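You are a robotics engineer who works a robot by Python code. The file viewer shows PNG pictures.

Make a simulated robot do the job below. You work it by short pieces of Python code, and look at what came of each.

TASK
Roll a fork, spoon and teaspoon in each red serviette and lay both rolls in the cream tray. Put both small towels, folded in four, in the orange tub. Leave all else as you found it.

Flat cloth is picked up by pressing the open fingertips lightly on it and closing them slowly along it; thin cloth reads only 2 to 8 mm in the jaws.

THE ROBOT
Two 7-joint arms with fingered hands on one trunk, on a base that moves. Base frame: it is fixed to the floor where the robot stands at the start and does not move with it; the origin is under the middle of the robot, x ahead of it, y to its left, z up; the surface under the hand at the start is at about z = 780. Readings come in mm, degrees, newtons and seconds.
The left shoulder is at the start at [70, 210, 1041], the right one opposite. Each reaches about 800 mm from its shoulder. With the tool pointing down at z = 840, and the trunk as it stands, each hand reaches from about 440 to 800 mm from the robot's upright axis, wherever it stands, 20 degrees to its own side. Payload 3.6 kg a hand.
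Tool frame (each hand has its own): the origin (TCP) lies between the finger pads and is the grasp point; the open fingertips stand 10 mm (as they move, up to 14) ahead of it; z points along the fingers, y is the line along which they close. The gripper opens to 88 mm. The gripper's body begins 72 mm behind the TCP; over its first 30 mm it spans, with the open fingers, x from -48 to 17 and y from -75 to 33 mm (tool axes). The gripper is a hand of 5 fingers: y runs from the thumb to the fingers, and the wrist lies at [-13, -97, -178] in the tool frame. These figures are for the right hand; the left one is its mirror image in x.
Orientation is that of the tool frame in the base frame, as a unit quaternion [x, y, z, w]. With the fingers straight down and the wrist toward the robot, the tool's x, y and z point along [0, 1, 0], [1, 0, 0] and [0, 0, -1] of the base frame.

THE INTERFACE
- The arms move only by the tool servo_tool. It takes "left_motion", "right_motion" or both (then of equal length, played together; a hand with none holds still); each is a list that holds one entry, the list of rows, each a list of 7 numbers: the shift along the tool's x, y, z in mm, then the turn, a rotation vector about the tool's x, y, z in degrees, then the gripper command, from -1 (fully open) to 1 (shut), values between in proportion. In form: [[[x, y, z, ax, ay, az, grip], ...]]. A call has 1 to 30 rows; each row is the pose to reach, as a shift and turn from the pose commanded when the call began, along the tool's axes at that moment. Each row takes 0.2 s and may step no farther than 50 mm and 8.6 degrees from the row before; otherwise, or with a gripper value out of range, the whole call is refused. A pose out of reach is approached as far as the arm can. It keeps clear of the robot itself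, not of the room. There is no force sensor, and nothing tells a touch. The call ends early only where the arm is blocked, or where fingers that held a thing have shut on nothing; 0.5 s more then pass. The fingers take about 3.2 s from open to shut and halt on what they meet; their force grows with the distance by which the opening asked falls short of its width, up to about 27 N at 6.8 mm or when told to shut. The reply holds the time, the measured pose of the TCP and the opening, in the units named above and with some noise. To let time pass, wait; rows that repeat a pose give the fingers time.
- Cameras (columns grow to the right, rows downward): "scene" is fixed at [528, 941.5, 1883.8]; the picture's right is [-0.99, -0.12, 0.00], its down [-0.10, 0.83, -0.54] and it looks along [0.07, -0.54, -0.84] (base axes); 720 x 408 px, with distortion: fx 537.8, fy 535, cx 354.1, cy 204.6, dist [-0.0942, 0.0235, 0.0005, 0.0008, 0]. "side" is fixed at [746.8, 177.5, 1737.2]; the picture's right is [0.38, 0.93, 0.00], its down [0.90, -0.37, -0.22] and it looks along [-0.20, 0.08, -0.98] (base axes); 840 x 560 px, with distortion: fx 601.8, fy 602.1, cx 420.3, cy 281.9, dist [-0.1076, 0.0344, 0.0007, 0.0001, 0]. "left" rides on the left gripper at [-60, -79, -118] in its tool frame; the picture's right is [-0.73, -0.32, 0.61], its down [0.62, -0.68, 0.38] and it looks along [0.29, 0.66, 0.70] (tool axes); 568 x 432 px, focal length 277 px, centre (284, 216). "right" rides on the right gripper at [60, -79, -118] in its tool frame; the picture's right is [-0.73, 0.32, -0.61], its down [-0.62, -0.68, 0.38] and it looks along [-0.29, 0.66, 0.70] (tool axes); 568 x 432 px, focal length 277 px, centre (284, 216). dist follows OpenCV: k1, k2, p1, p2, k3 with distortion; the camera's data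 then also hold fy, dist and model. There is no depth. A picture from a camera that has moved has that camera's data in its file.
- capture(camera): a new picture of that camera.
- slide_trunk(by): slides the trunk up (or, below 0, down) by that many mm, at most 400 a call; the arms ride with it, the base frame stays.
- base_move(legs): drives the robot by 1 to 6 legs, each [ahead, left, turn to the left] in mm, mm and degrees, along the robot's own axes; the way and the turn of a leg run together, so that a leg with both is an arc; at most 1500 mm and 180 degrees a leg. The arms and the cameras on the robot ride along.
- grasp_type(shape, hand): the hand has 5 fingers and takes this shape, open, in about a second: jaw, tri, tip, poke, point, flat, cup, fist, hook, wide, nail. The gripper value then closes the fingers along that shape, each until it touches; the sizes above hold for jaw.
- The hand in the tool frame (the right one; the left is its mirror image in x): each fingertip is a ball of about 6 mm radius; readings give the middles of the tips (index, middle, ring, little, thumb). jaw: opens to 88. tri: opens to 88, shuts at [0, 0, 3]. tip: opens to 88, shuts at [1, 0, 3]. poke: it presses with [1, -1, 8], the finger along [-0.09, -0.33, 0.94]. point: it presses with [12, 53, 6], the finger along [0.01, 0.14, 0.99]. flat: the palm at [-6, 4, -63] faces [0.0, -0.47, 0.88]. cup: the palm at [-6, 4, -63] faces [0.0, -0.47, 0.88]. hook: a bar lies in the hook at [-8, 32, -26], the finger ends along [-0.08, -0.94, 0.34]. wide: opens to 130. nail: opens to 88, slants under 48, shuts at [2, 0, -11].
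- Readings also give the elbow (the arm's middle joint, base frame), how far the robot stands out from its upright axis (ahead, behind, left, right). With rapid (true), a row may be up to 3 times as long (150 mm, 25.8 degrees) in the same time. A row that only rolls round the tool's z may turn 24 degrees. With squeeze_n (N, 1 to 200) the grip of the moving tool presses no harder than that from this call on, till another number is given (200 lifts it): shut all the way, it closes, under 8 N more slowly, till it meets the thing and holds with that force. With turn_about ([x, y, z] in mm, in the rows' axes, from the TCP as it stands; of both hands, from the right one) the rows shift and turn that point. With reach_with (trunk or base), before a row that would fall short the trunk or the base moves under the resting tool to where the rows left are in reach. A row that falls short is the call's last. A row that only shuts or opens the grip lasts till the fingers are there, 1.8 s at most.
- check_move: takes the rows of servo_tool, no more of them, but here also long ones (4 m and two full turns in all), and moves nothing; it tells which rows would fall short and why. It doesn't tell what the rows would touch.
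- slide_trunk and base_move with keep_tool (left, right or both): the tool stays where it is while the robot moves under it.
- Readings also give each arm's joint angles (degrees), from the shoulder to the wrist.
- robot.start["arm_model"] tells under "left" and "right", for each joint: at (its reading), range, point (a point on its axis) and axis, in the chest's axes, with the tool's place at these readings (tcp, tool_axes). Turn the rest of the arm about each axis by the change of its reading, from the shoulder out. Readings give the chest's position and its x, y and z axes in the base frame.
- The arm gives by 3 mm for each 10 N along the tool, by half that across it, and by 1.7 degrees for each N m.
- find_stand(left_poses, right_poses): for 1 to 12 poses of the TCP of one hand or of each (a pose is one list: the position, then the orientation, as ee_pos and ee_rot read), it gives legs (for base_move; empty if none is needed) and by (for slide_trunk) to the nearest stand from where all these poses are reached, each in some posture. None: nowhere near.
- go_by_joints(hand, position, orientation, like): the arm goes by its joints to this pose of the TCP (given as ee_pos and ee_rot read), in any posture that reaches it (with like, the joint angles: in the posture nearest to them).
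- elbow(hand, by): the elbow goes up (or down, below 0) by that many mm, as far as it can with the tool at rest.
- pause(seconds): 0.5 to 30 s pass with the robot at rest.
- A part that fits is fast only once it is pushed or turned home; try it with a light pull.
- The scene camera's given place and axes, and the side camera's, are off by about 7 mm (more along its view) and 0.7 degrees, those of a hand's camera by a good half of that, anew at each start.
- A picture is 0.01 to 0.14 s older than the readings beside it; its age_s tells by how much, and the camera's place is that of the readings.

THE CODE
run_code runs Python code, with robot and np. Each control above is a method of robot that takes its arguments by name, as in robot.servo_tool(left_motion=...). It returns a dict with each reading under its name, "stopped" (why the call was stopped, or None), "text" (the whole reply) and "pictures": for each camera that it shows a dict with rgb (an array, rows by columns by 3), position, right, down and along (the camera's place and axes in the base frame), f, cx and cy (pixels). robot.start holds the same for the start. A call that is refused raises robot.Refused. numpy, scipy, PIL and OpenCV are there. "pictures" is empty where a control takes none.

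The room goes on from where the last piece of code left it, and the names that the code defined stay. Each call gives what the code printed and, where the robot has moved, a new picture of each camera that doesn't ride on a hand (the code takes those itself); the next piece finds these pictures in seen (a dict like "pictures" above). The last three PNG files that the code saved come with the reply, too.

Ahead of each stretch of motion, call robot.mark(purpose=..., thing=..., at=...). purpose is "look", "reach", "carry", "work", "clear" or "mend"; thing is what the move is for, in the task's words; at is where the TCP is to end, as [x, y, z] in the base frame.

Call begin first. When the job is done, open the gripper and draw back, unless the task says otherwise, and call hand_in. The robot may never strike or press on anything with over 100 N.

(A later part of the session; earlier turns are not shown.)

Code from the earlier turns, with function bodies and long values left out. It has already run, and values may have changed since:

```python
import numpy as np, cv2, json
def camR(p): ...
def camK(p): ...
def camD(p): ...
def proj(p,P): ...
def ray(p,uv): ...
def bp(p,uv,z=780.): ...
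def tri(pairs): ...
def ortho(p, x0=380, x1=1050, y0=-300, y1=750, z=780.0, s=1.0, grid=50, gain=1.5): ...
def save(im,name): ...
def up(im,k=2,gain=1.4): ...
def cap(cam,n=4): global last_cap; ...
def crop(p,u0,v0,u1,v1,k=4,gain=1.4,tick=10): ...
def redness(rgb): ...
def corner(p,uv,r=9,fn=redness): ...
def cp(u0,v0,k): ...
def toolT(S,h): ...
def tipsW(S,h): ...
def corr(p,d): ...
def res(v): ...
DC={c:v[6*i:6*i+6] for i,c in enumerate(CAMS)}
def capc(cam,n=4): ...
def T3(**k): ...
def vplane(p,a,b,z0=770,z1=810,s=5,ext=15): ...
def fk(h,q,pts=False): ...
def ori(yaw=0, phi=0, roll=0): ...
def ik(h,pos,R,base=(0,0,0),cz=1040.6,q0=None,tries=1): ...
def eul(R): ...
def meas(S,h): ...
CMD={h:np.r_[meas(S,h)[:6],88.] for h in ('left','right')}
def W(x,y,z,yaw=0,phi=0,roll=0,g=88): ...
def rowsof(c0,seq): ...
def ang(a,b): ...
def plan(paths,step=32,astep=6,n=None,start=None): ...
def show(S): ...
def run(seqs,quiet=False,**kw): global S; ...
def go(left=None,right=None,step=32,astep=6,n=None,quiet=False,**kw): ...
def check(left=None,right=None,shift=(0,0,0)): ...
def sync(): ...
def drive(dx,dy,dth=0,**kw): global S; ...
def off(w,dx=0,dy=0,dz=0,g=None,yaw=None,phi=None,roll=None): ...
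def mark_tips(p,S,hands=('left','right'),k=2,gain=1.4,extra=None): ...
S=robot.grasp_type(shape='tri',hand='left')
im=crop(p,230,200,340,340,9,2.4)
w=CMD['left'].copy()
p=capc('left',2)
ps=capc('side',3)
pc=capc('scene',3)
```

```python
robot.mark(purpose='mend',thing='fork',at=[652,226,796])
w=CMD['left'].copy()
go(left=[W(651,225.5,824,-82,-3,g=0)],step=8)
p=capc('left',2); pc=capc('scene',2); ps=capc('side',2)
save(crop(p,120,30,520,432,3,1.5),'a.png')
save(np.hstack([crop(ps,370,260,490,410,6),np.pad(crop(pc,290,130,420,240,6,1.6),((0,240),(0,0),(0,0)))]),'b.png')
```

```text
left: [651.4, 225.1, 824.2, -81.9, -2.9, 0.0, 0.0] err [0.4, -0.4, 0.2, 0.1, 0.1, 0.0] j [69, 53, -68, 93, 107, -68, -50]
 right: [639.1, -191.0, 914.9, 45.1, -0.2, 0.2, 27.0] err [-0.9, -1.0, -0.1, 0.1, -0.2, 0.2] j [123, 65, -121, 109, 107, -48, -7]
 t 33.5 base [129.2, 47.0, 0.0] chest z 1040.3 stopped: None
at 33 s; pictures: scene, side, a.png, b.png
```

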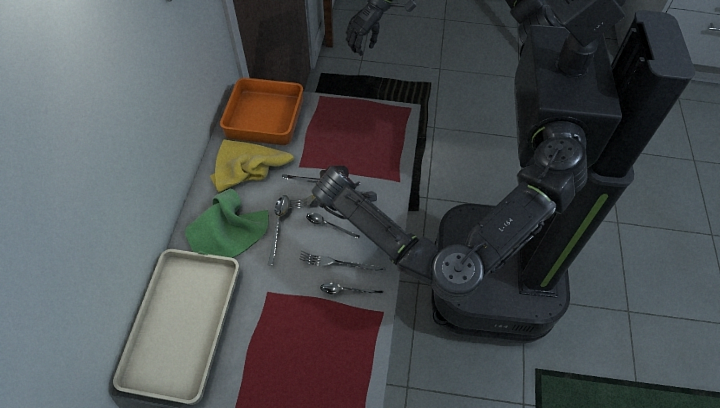

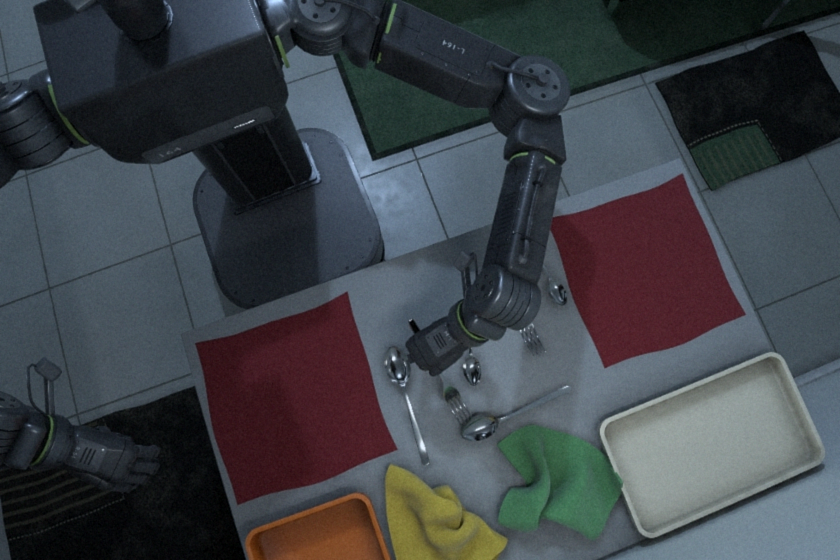

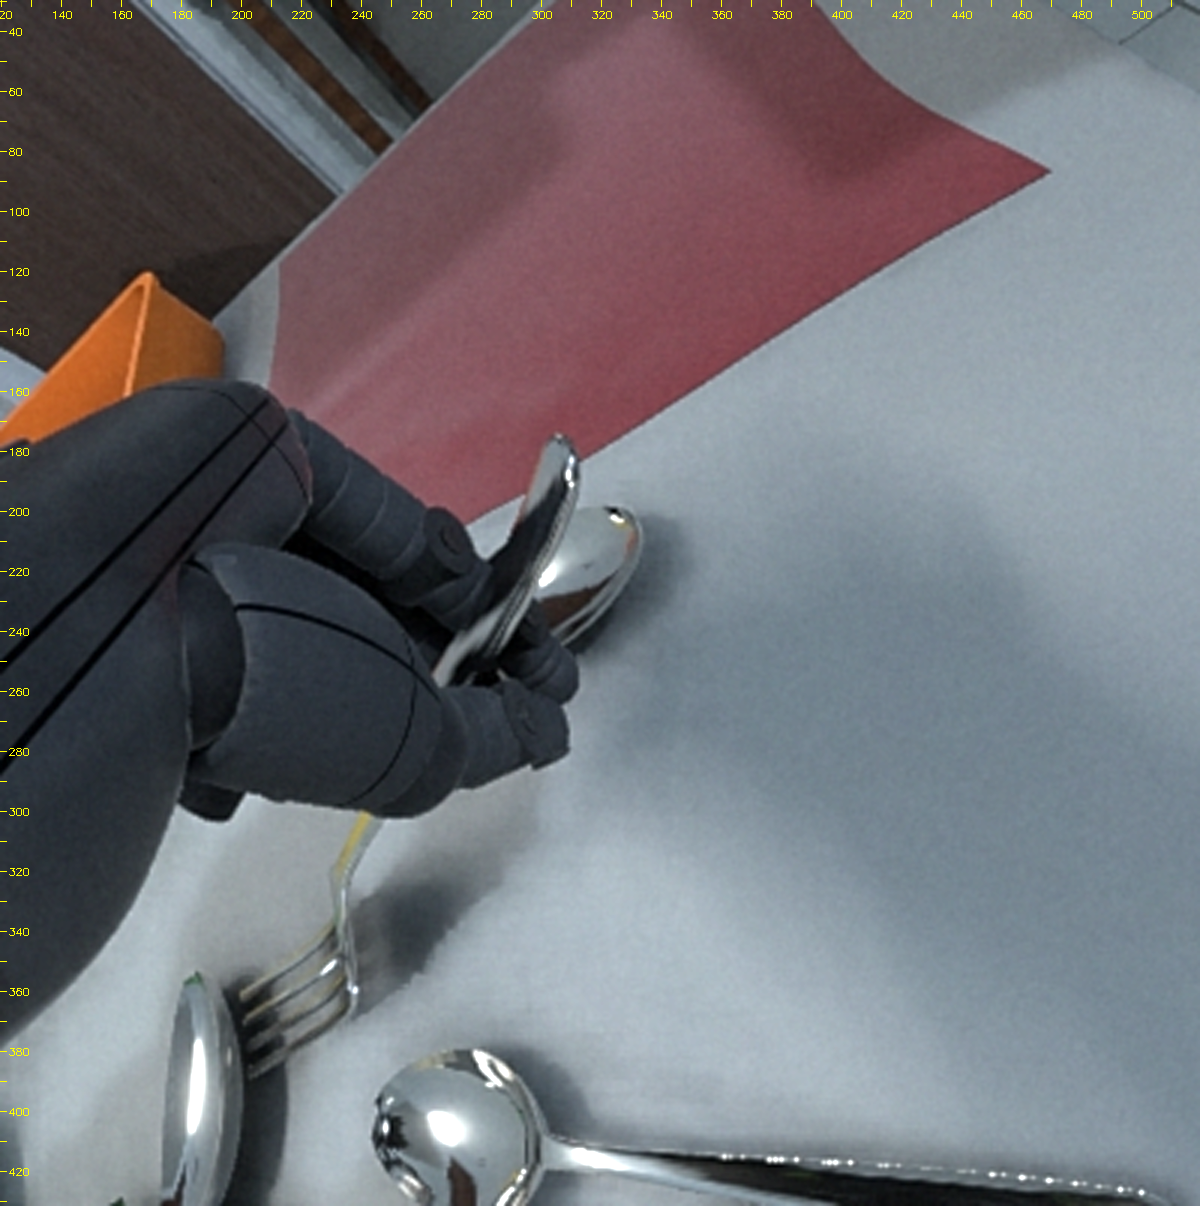

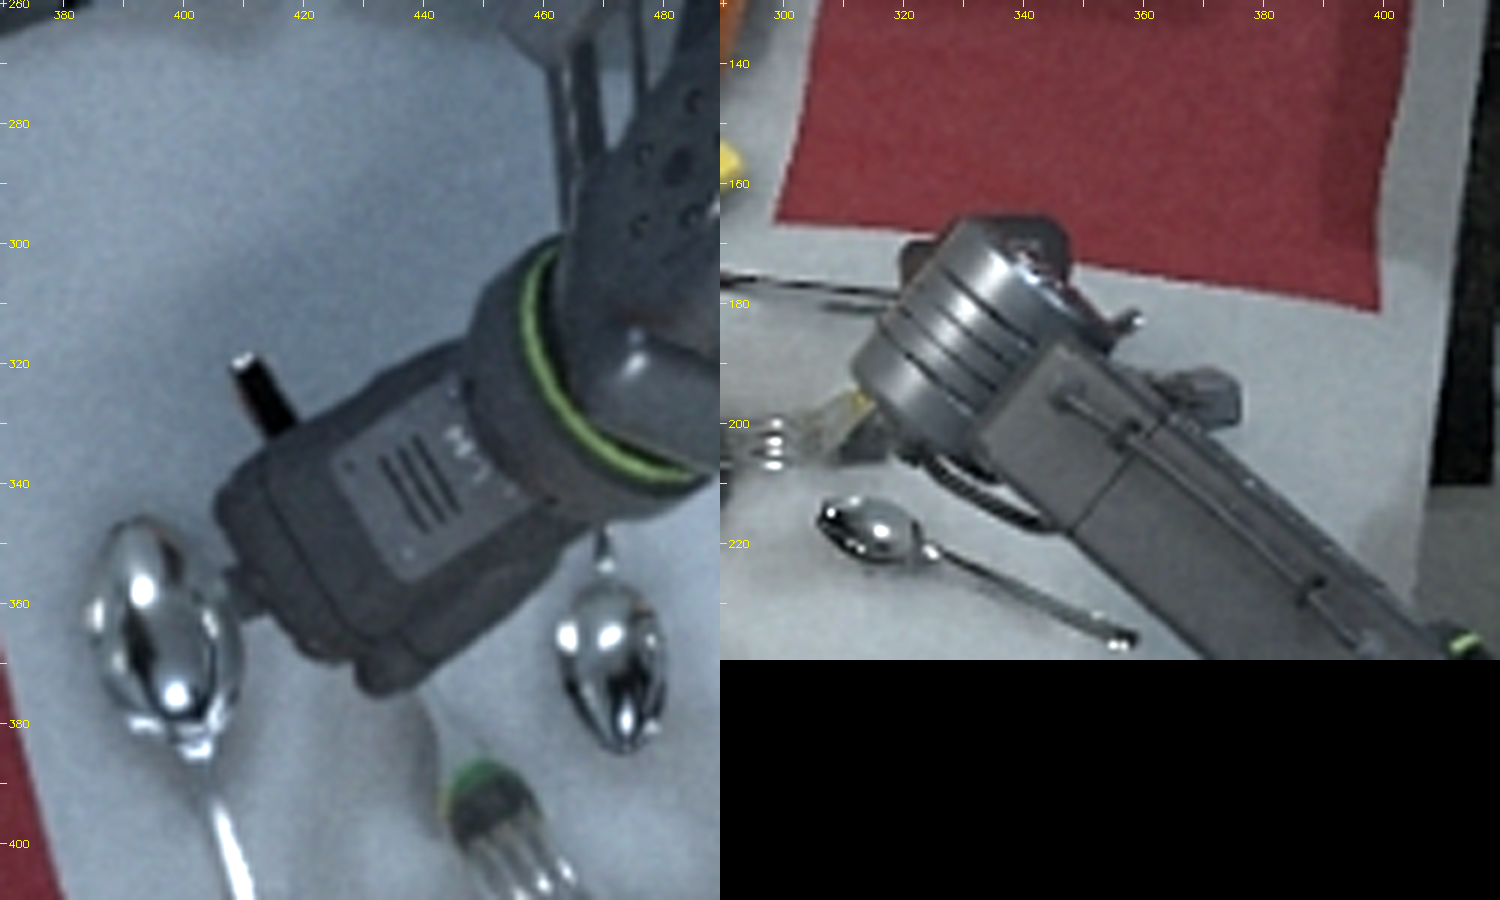

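```python
robot.mark(purpose='mend',thing='fork',at=[586,220,791])
go(left=[W(618,222,815,-84,-3,g=0),W(590,220,796,-86,-3,g=0),W(586,220,790.5,-86,-3,g=0)],step=[14,12,4],quiet=True)
go(left=[off(CMD['left'],g=34)],n=[1])
p=capc('left',2); ps=capc('side',3)
save(np.hstack([ortho(p,x0=500,x1=820,y0=120,y1=360,z=787,s=3,grid=20,gain=1.2),ortho(ps,x0=500,x1=820,y0=120,y1=360,z=787,s=3,grid=20,gain=1.2)]),'b.png')
```

```text
left: [586.2, 220.1, 791.3, -85.8, -2.9, -0.2, 33.8] err [0.2, 0.1, 0.8, 0.2, 0.1, -0.2] j [64, 61, -71, 107, 106, -61, -50]
 right: [639.0, -190.8, 915.0, 45.1, -0.2, 0.2, 27.0] err [-1.0, -0.8, 0.0, 0.1, -0.2, 0.2] j [123, 65, -121, 109, 107, -48, -7]
 t 37.9 base [129.2, 47.0, 0.0] chest z 1040.7 stopped: None
at 38 s; pictures: scene, side, b.png
```

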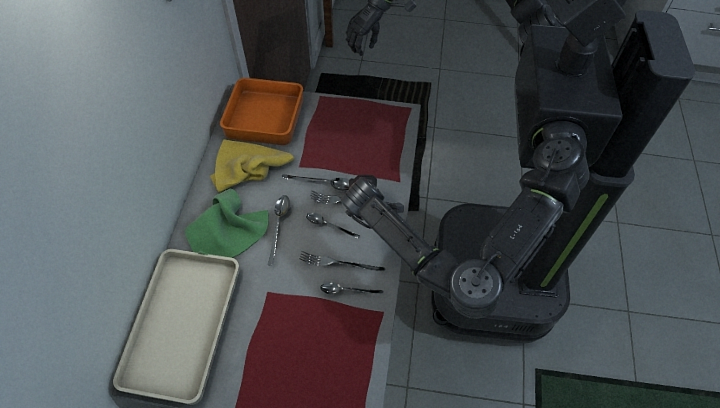

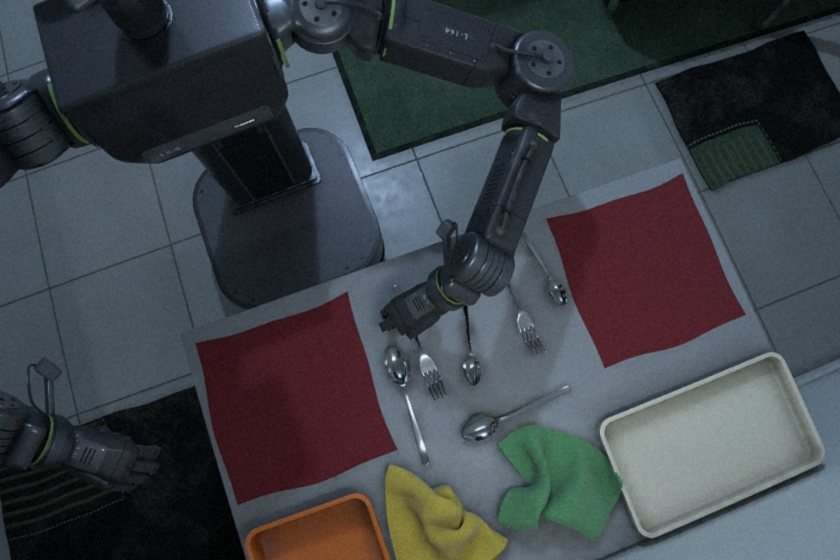

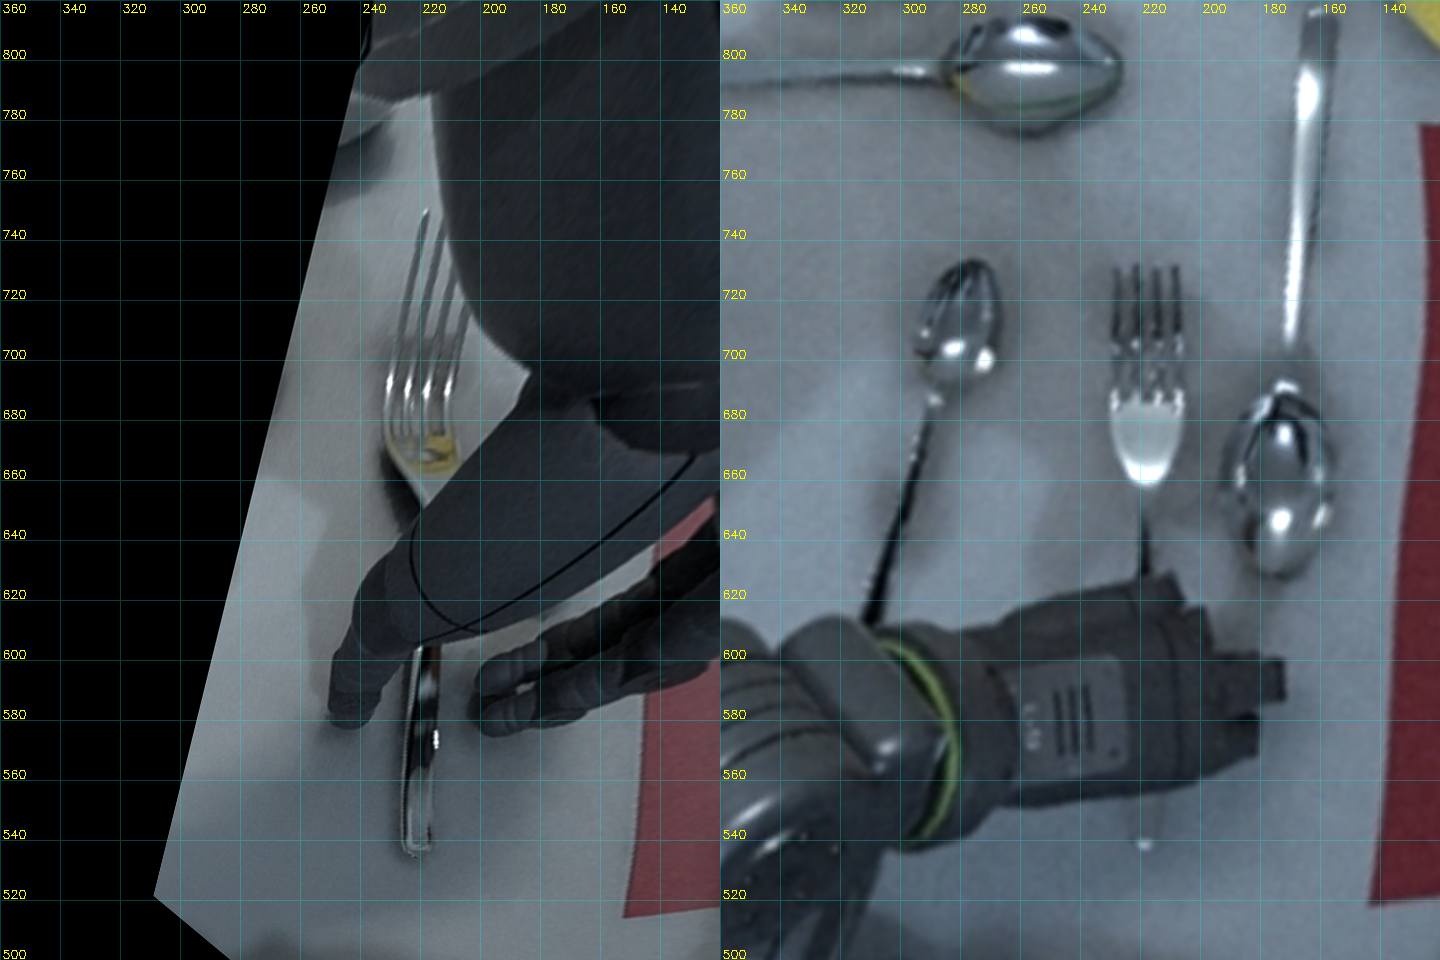

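```python
w=W(584,219,790.3,-90,-3,g=20)
go(left=[w,off(w,g=3)],n=[1,1],squeeze_n=5,quiet=True); print(S['left_fingertips'],S['left_grip_width'])
go(left=[off(w,dx=-40,dy=3,g=3)],step=12,quiet=True)
go(left=[off(CMD['left'],g=30)],n=[1])
p=capc('left',2); ps=capc('side',3)
save(np.hstack([ortho(p,x0=460,x1=780,y0=120,y1=360,z=787,s=3,grid=20,gain=1.2),ortho(ps,x0=460,x1=780,y0=120,y1=360,z=787,s=3,grid=20,gain=1.2)]),'b.png')
```

```text
[[-7.1, 4.1, 3.2], [7.8, 6.2, 3.7], [20.6, -5.5, -50.0], [29.8, -6.4, -54.9], [-1.3, -5.9, 1.1]] 4.9
 left: [543.9, 222.0, 791.3, -89.8, -2.7, -0.2, 29.8] err [-0.1, 0.0, 1.0, 0.2, 0.3, -0.2] j [61, 66, -70, 115, 107, -61, -50]
 right: [638.9, -191.1, 915.1, 45.1, -0.2, 0.2, 27.0] err [-1.1, -1.1, 0.1, 0.1, -0.2, 0.2] j [123, 65, -121, 109, 107, -48, -7]
 t 42.6 base [129.2, 47.0, 0.0] chest z 1040.7 stopped: None
at 43 s; pictures: scene, side, b.png
```

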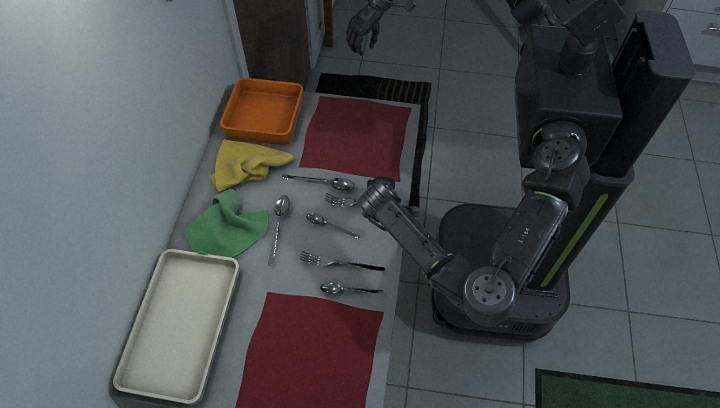

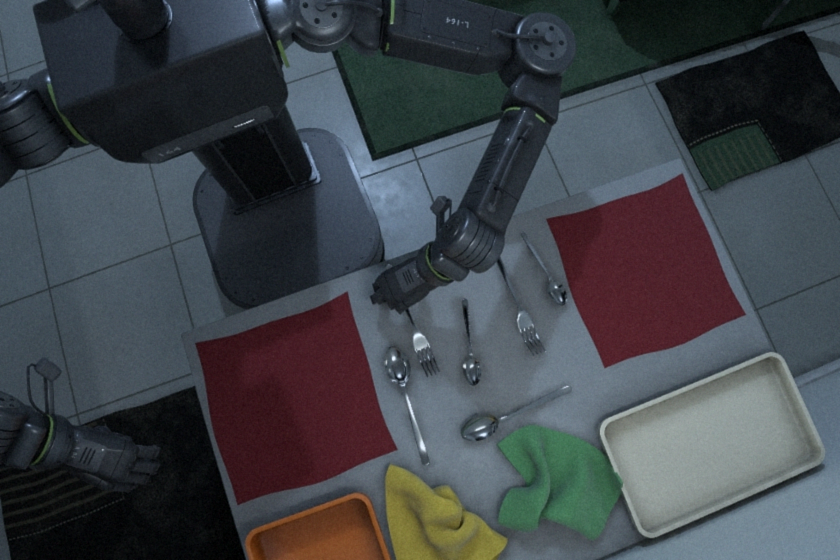

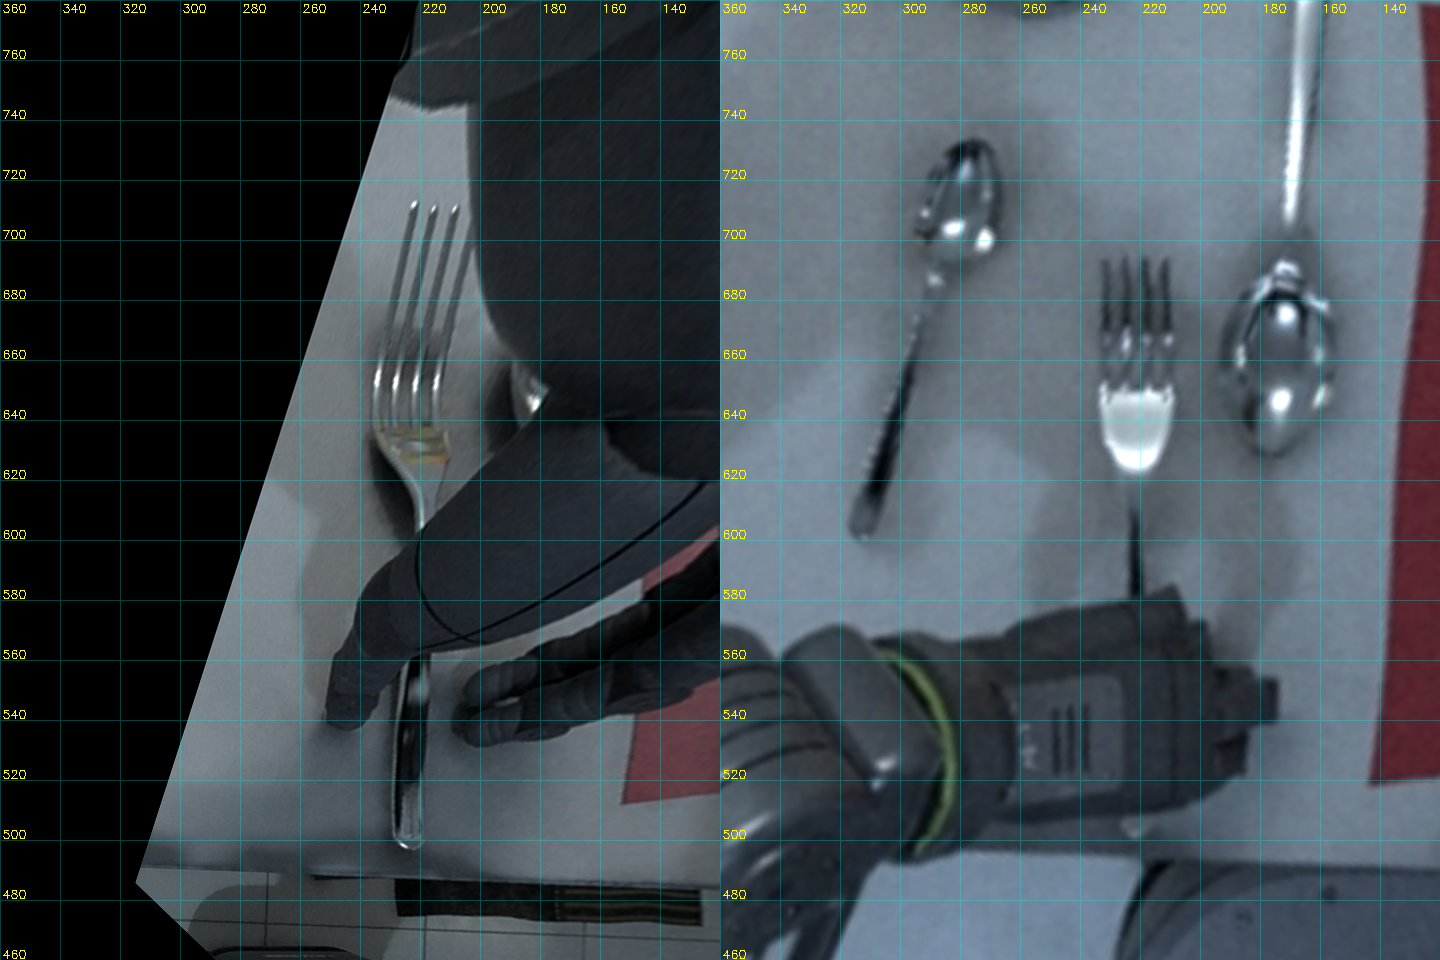

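```python
robot.mark(purpose='reach',thing='fork',at=[625,222,792])
w=W(625,222.5,791.6,-90.3,-3,-15,g=27)
go(left=[W(600,222.5,795,-90.3,-3,-10,g=27),off(w,dz=2.5),w],step=[20,13,3],astep=4)
print(np.round(tipsW(S,'left'),1).tolist())
p0=capc('left',2); Sa=S
go(left=[off(w,g=0)],n=[1],squeeze_n=6)
print(np.round(tipsW(S,'left'),1).tolist())
p=capc('left',2); save(np.hstack([mark_tips(p0,Sa,('left',),k=4,gain=1.6)[600:1600,750:1550],mark_tips(p,S,('left',),k=4,gain=1.6)[600:1600,750:1550]]),'a.png')
```

```text
left: [625.4, 222.5, 791.9, -90.4, -3.1, -15.1, 27.7] err [0.4, 0.0, 0.3, -0.1, -0.1, -0.1] j [74, 48, -81, 81, 122, -76, -59]
 right: [639.0, -191.0, 915.1, 45.1, -0.2, 0.2, 27.0] err [-1.0, -1.0, 0.1, 0.1, -0.2, 0.2] j [123, 65, -121, 109, 107, -48, -7]
 t 44.2 base [129.2, 47.0, 0.0] chest z 1040.4 stopped: None
[[618.1, 203.2, 791.4], [630.7, 201.5, 788.5], [658.7, 230.8, 831.4], [668.0, 231.6, 834.0], [624.4, 243.0, 788.8]]
 left: [625.3, 222.6, 792.0, -90.4, -2.9, -14.9, 9.9] err [0.3, 0.1, 0.4, -0.1, 0.1, 0.1] j [74, 48, -81, 81, 122, -76, -59]
 right: [639.0, -191.0, 915.0, 45.1, -0.2, 0.2, 27.0] err [-1.0, -1.0, 0.0, 0.1, -0.2, 0.2] j [123, 65, -121, 109, 107, -48, -7]
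 t 45.8 base [129.2, 47.0, 0.0] chest z 1040.4 stopped: None
[[616.4, 215.0, 791.9], [630.5, 209.2, 786.9], [658.6, 231.4, 835.6], [668.8, 232.5, 837.7], [623.9, 236.3, 789.2]]
at 46 s; pictures: scene, side, a.png
```

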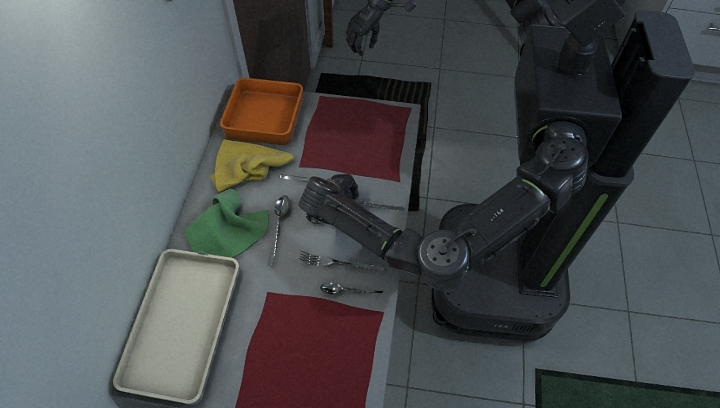

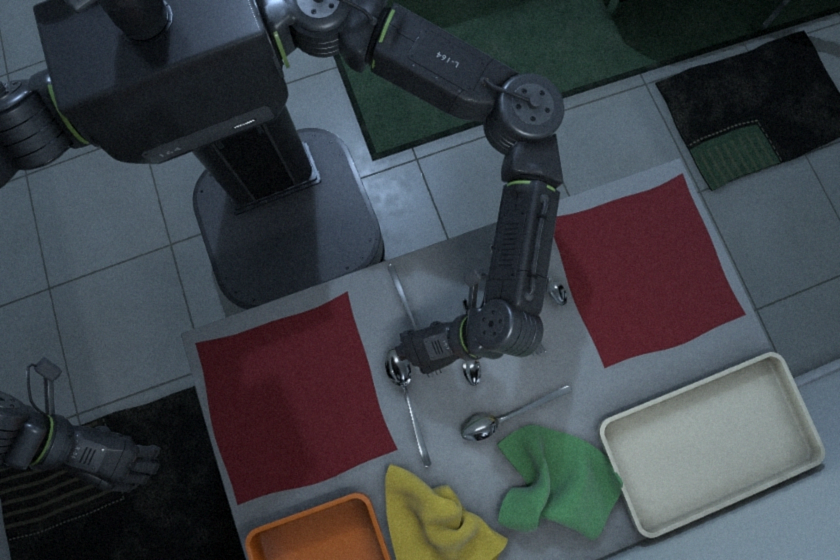

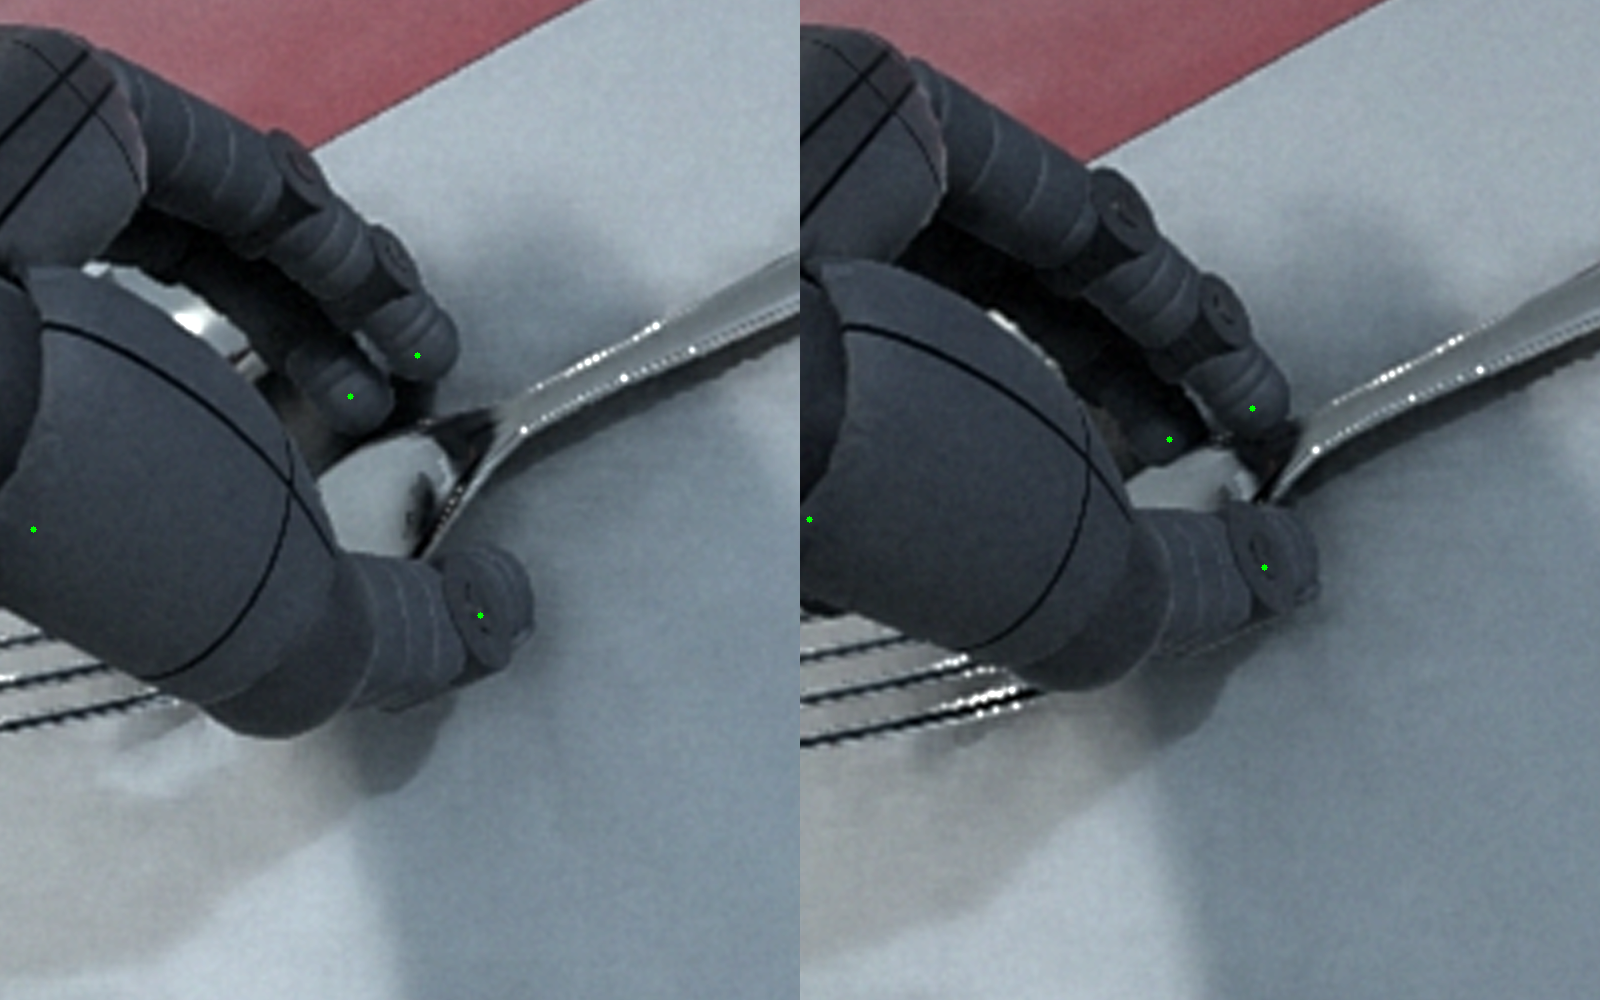

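```python
robot.mark(purpose='carry',thing='fork',at=[592,38,793])
w=CMD['left'].copy()
try: go(left=[off(w,dz=6),off(w,dz=26,dx=-4)],step=[4,7])
except Exception as e: print(e)
print(S['left_fingertips'])
p=capc('left',2); ps=capc('side',3); pc=capc('scene',3)
save(crop(p,100,100,568,400,3,1.5),'a.png')
save(np.hstack([crop(ps,360,240,480,390,6),np.pad(crop(pc,300,150,430,230,6,1.6),((0,420),(0,0),(0,0)))]),'b.png')
```

```text
left: [621.6, 222.3, 818.1, -90.4, -2.9, -14.9, 0.0] err [0.6, -0.2, 0.5, -0.1, 0.1, 0.1] j [83, 50, -90, 84, 128, -75, -58]
 right: [639.2, -191.0, 915.0, 45.1, -0.2, 0.2, 27.0] err [-0.8, -1.0, 0.0, 0.1, -0.2, 0.2] j [123, 65, -121, 109, 107, -48, -7]
 t 47.4 base [129.2, 47.0, 0.0] chest z 1039.2 stopped: None
[[-6.8, 5.1, 3.2], [7.9, 5.7, 2.8], [21.1, -5.9, -48.5], [31.3, -7.0, -53.7], [0.0, -6.1, 1.9]]
at 47 s; pictures: scene, side, a.png, b.png
```

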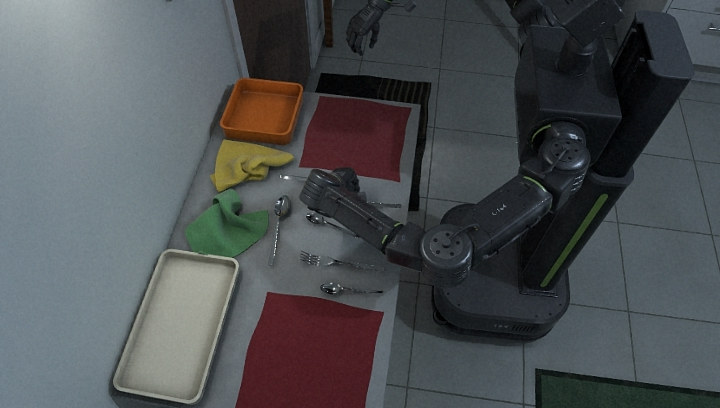

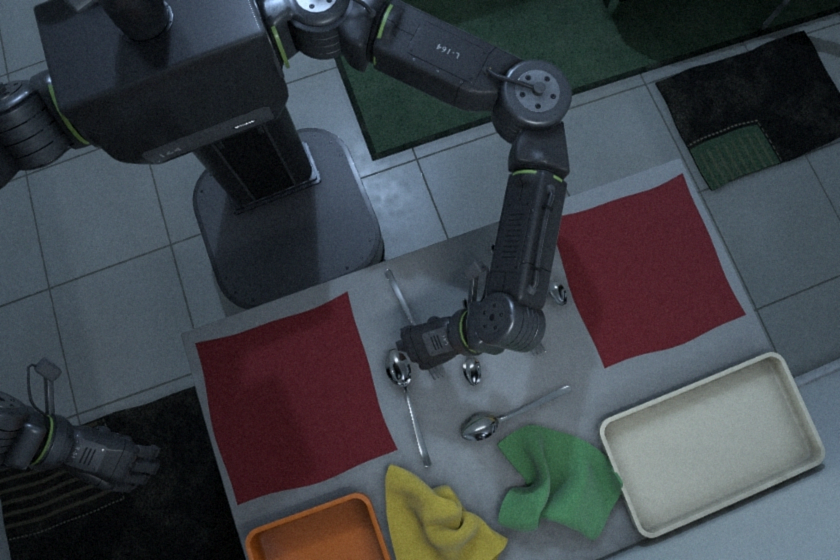

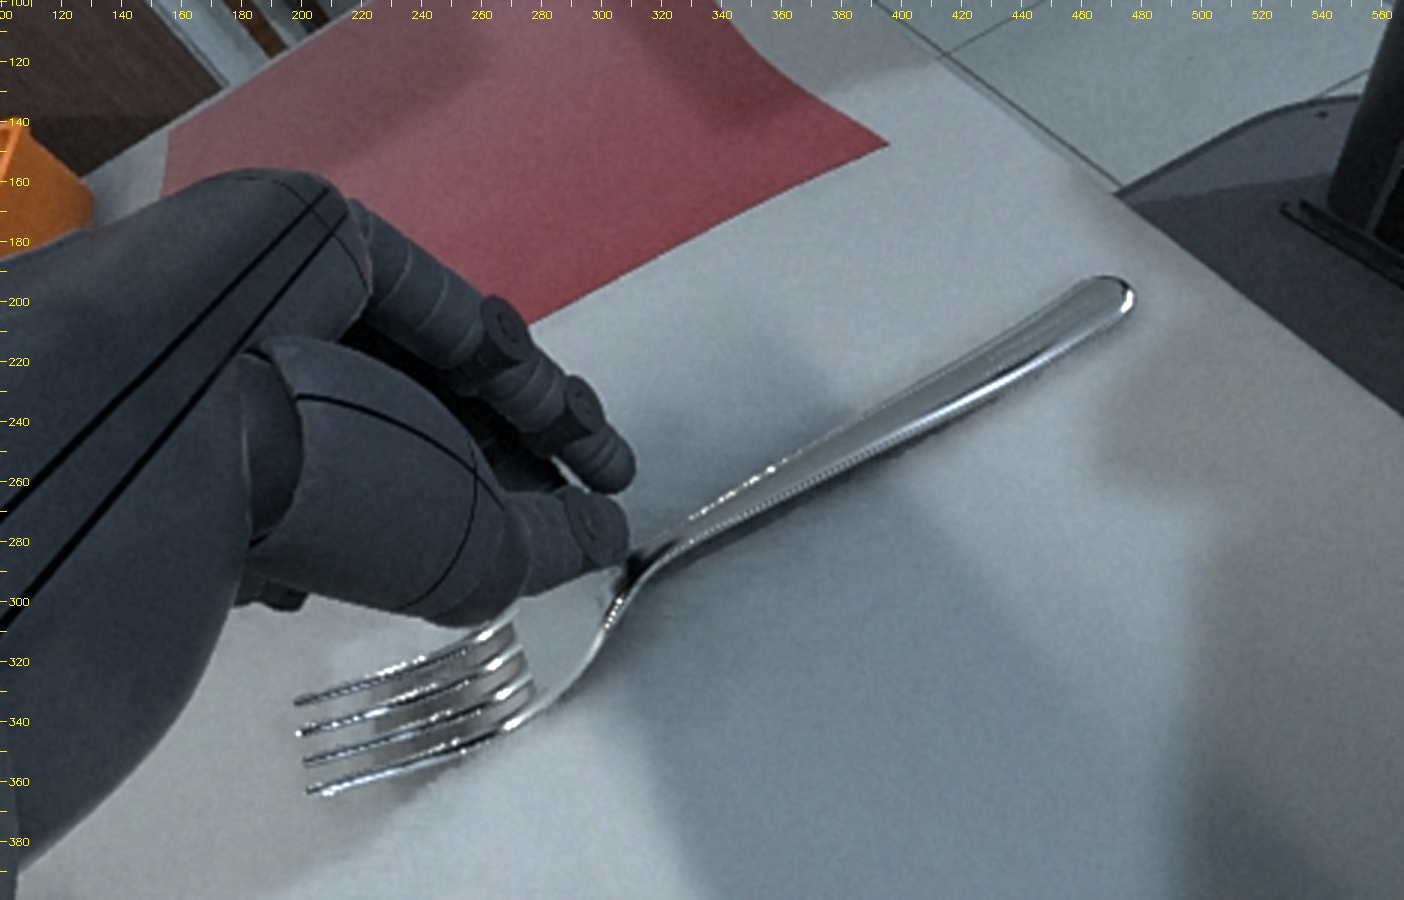

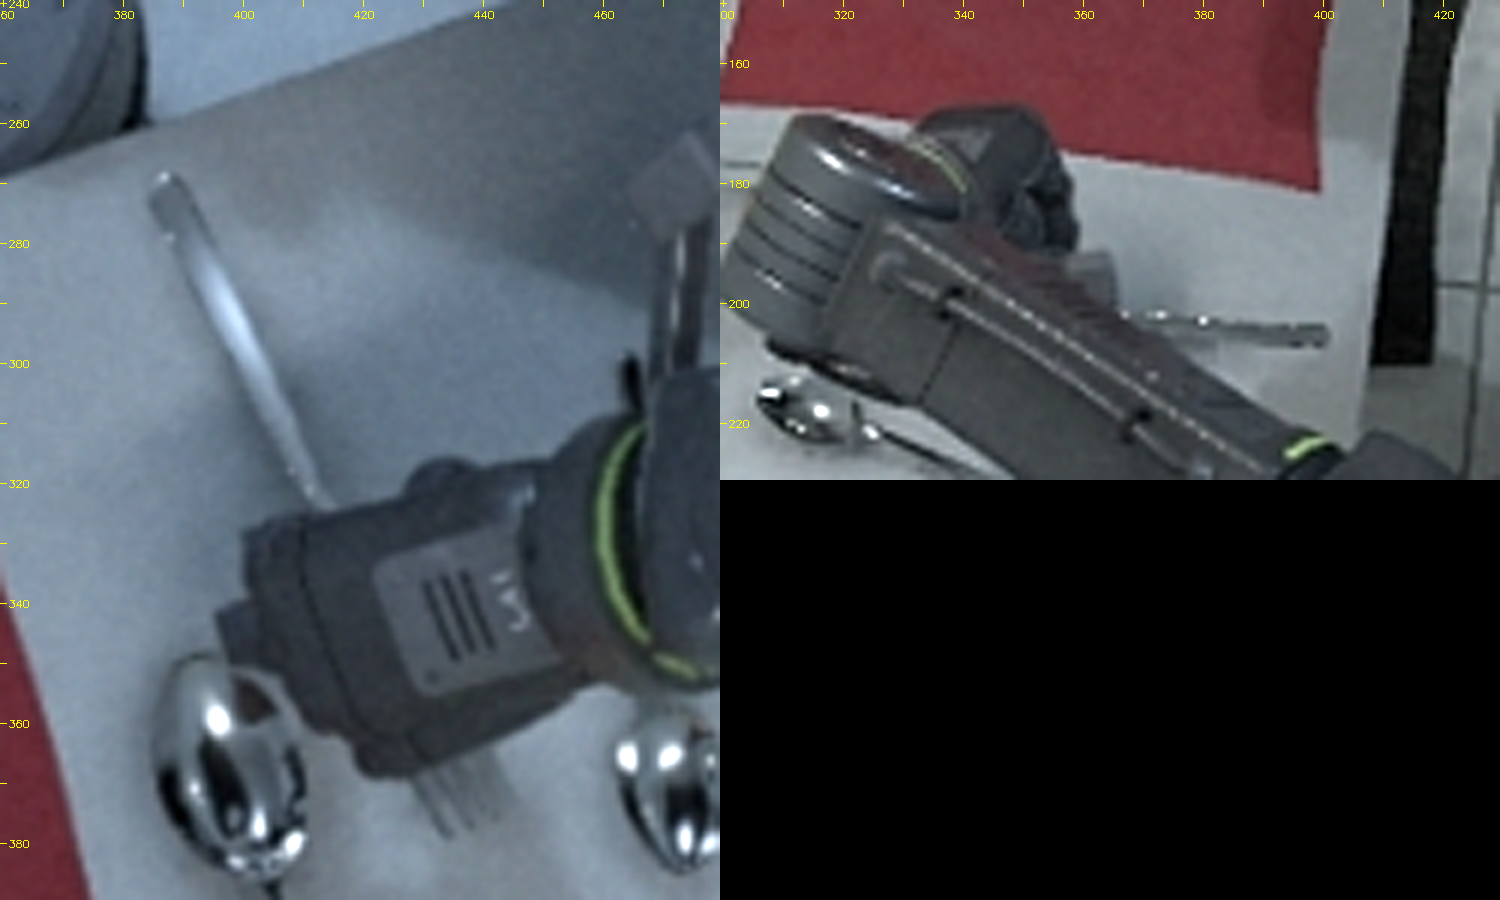

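```python
LOG=[]
_capc=capc
def capc(cam,n=3):
    q=corr(cap(cam,n),DC[cam]); q['t']=S['time_s']; q['cam']=cam; q['S']={k:v for k,v in S.items() if k!='pictures'}; LOG.append(q); return q
p=capc('left',4); ps=capc('side',6)
save(np.hstack([ortho(p,x0=480,x1=720,y0=160,y1=280,z=787,s=5,grid=10,gain=1.3),ortho(ps,x0=480,x1=720,y0=160,y1=280,z=787,s=5,grid=10,gain=1.3)]),'b.png')
print(p['position'])
print(tri([(p,(475.5,196.5)),(ps,(386.3,268))]))
print(tri([(p,(202,363.5)),(ps,(446.5,373.5))]),tri([(p,(198,334)),(ps,(434.5,379))]))
```

```text
[594.18211005 306.53584806 945.06210882]
(array([505.80101873, 216.8777516 , 783.38007061]), [np.float64(0.09876856983815484), np.float64(0.09876856983825781)])
(array([699.65445702, 238.62298962, 796.43293945]), [np.float64(2.8109378604891075), np.float64(2.8109378604892696)]) (array([700.65954061, 218.81590622, 796.12366309]), [np.float64(2.1484791408783215), np.float64(2.1484791408784933)])
at 47 s; pictures: b.png
```

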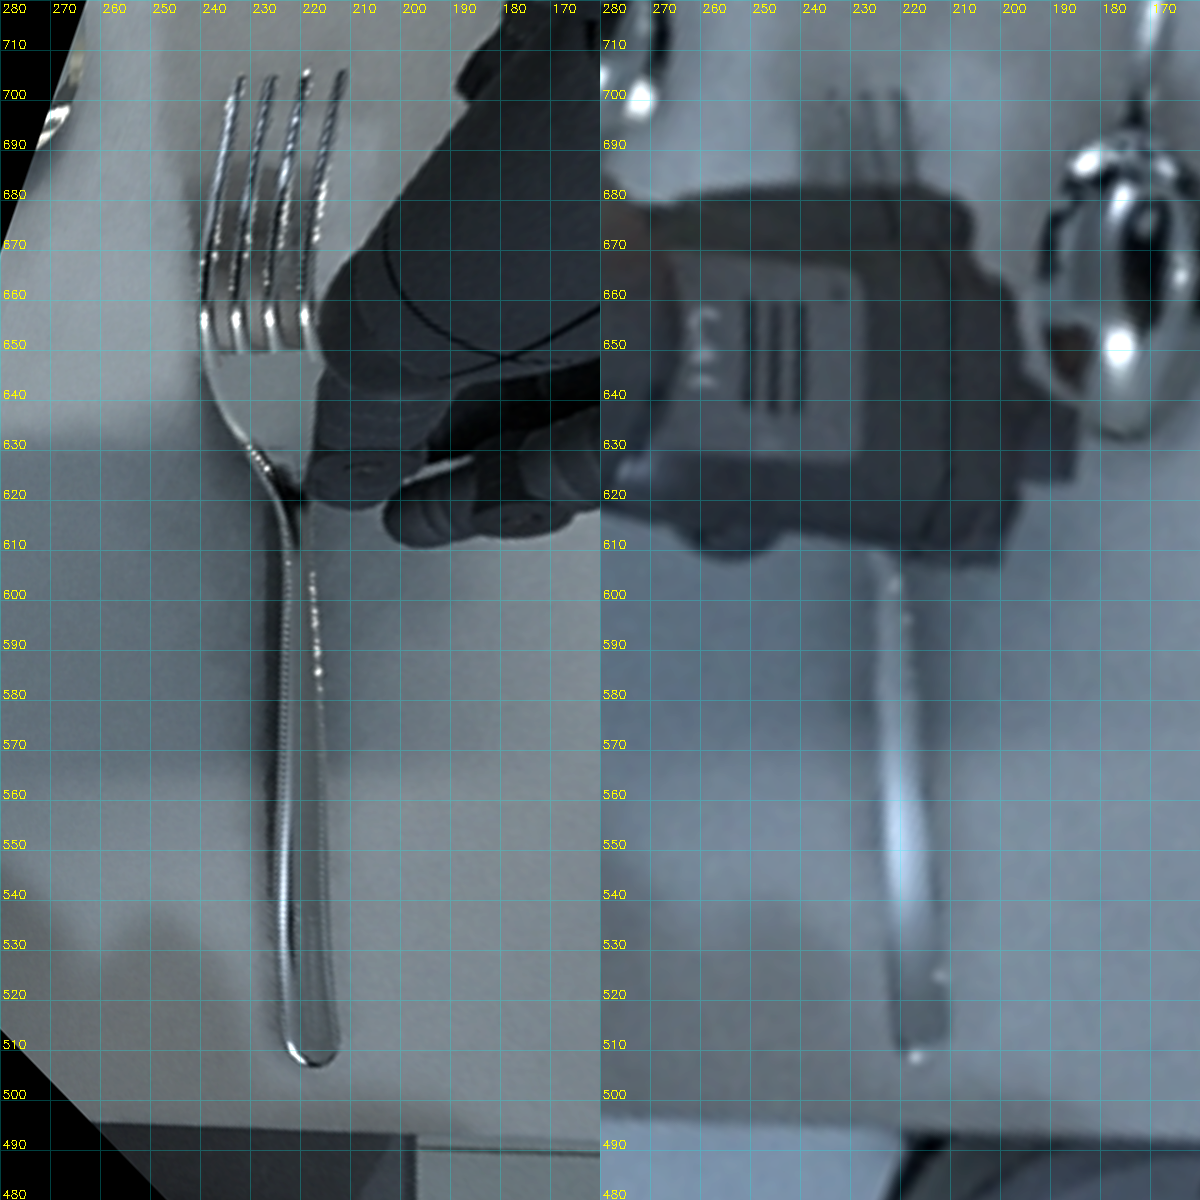

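```python
robot.mark(purpose='mend',thing='fork',at=[642,226,775])
S=robot.grasp_type(shape='nail',hand='left'); CMD['left'][6]=88
w=W(642.5,225.8,774.0,-86.2,0,0,g=31)
go(left=[off(w,dz=26,g=32),off(w,dz=25,g=31),off(w,dz=7),w],n=[4,2,2,3])
print(S['left_fingertips'],np.round(tipsW(S,'left'),1).tolist())
p=capc('left',2); save(mark_tips(p,S,('left',),k=4,gain=1.6)[600:1600,550:1650],'a.png')
```

```text
left: [642.6, 225.0, 775.2, -86.2, -0.1, -0.0, 32.1] err [0.1, -0.8, 1.2, -0.0, -0.1, -0.0] j [79, 53, -90, 91, 114, -58, -58]
 right: [639.0, -191.0, 915.0, 45.1, -0.2, 0.2, 27.0] err [-1.0, -1.0, 0.0, 0.1, -0.2, 0.2] j [123, 65, -121, 109, 107, -48, -7]
 t 51.8 base [129.2, 47.0, 0.0] chest z 1039.3 stopped: None
[[-1.7, 22.2, -11.2], [8.5, -3.5, -40.4], [20.8, -6.2, -46.0], [31.3, -7.4, -52.7], [-1.5, -22.5, -12.3]] [[642.4, 202.8, 786.4], [650.8, 229.1, 815.6], [662.9, 232.7, 821.2], [673.3, 234.6, 827.9], [639.6, 247.4, 787.5]]
at 52 s; pictures: scene, side, a.png
```

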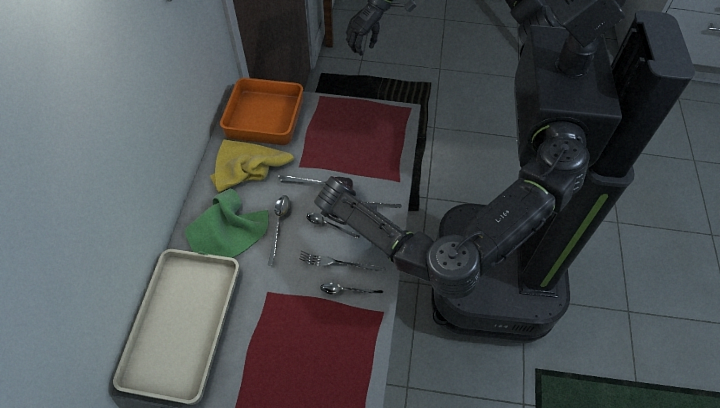

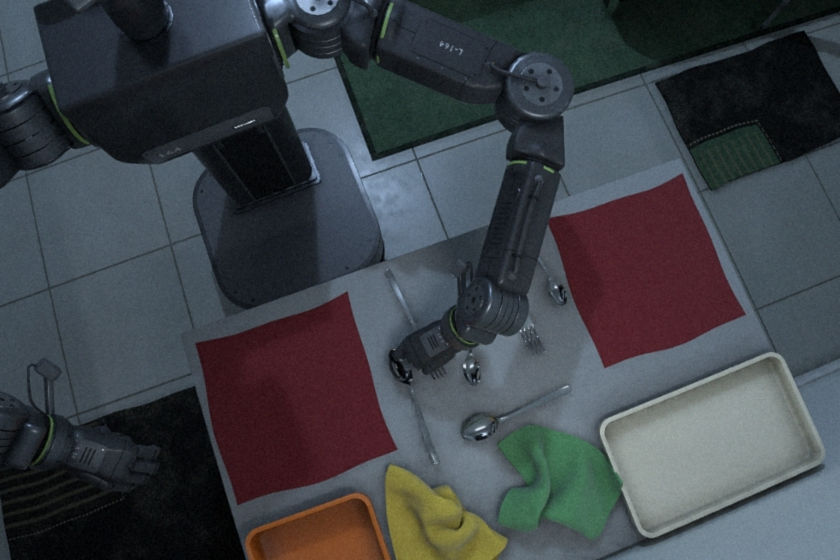

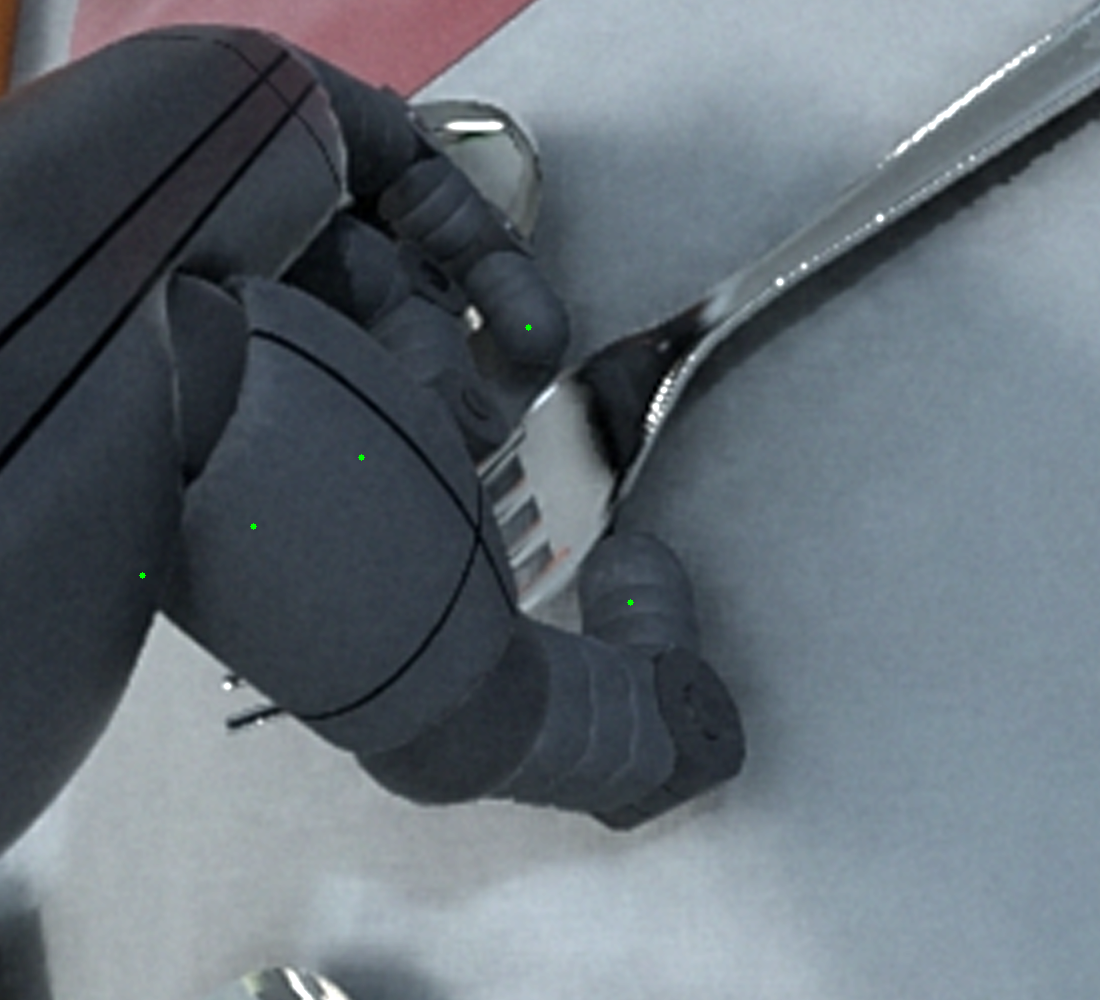

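```python
go(left=[off(CMD['left'],g=0)],n=[1],squeeze_n=6)
print(S['left_fingertips'],np.round(tipsW(S,'left'),1).tolist())
p=capc('left',2); save(mark_tips(p,S,('left',),k=4,gain=1.6)[400:1600,550:2100],'a.png')
```

```text
left: [642.5, 225.3, 774.7, -86.2, -0.1, -0.0, 19.0] err [0.0, -0.5, 0.7, -0.0, -0.1, -0.0] j [79, 53, -90, 91, 114, -58, -58]
 right: [639.0, -191.2, 914.9, 45.1, -0.2, 0.2, 27.0] err [-1.0, -1.2, -0.1, 0.1, -0.2, 0.2] j [123, 65, -121, 109, 107, -48, -7]
 t 53.2 base [129.2, 47.0, 0.0] chest z 1039.3 stopped: None
[[-1.6, 13.6, -10.6], [7.7, -2.9, -44.4], [20.9, -6.1, -50.1], [29.2, -6.5, -54.8], [-2.1, -16.8, -12.0]] [[641.8, 211.6, 785.3], [650.0, 228.8, 819.1], [662.9, 232.9, 824.8], [671.2, 233.8, 829.5], [639.3, 241.9, 786.7]]
at 53 s; pictures: scene, side, a.png
```

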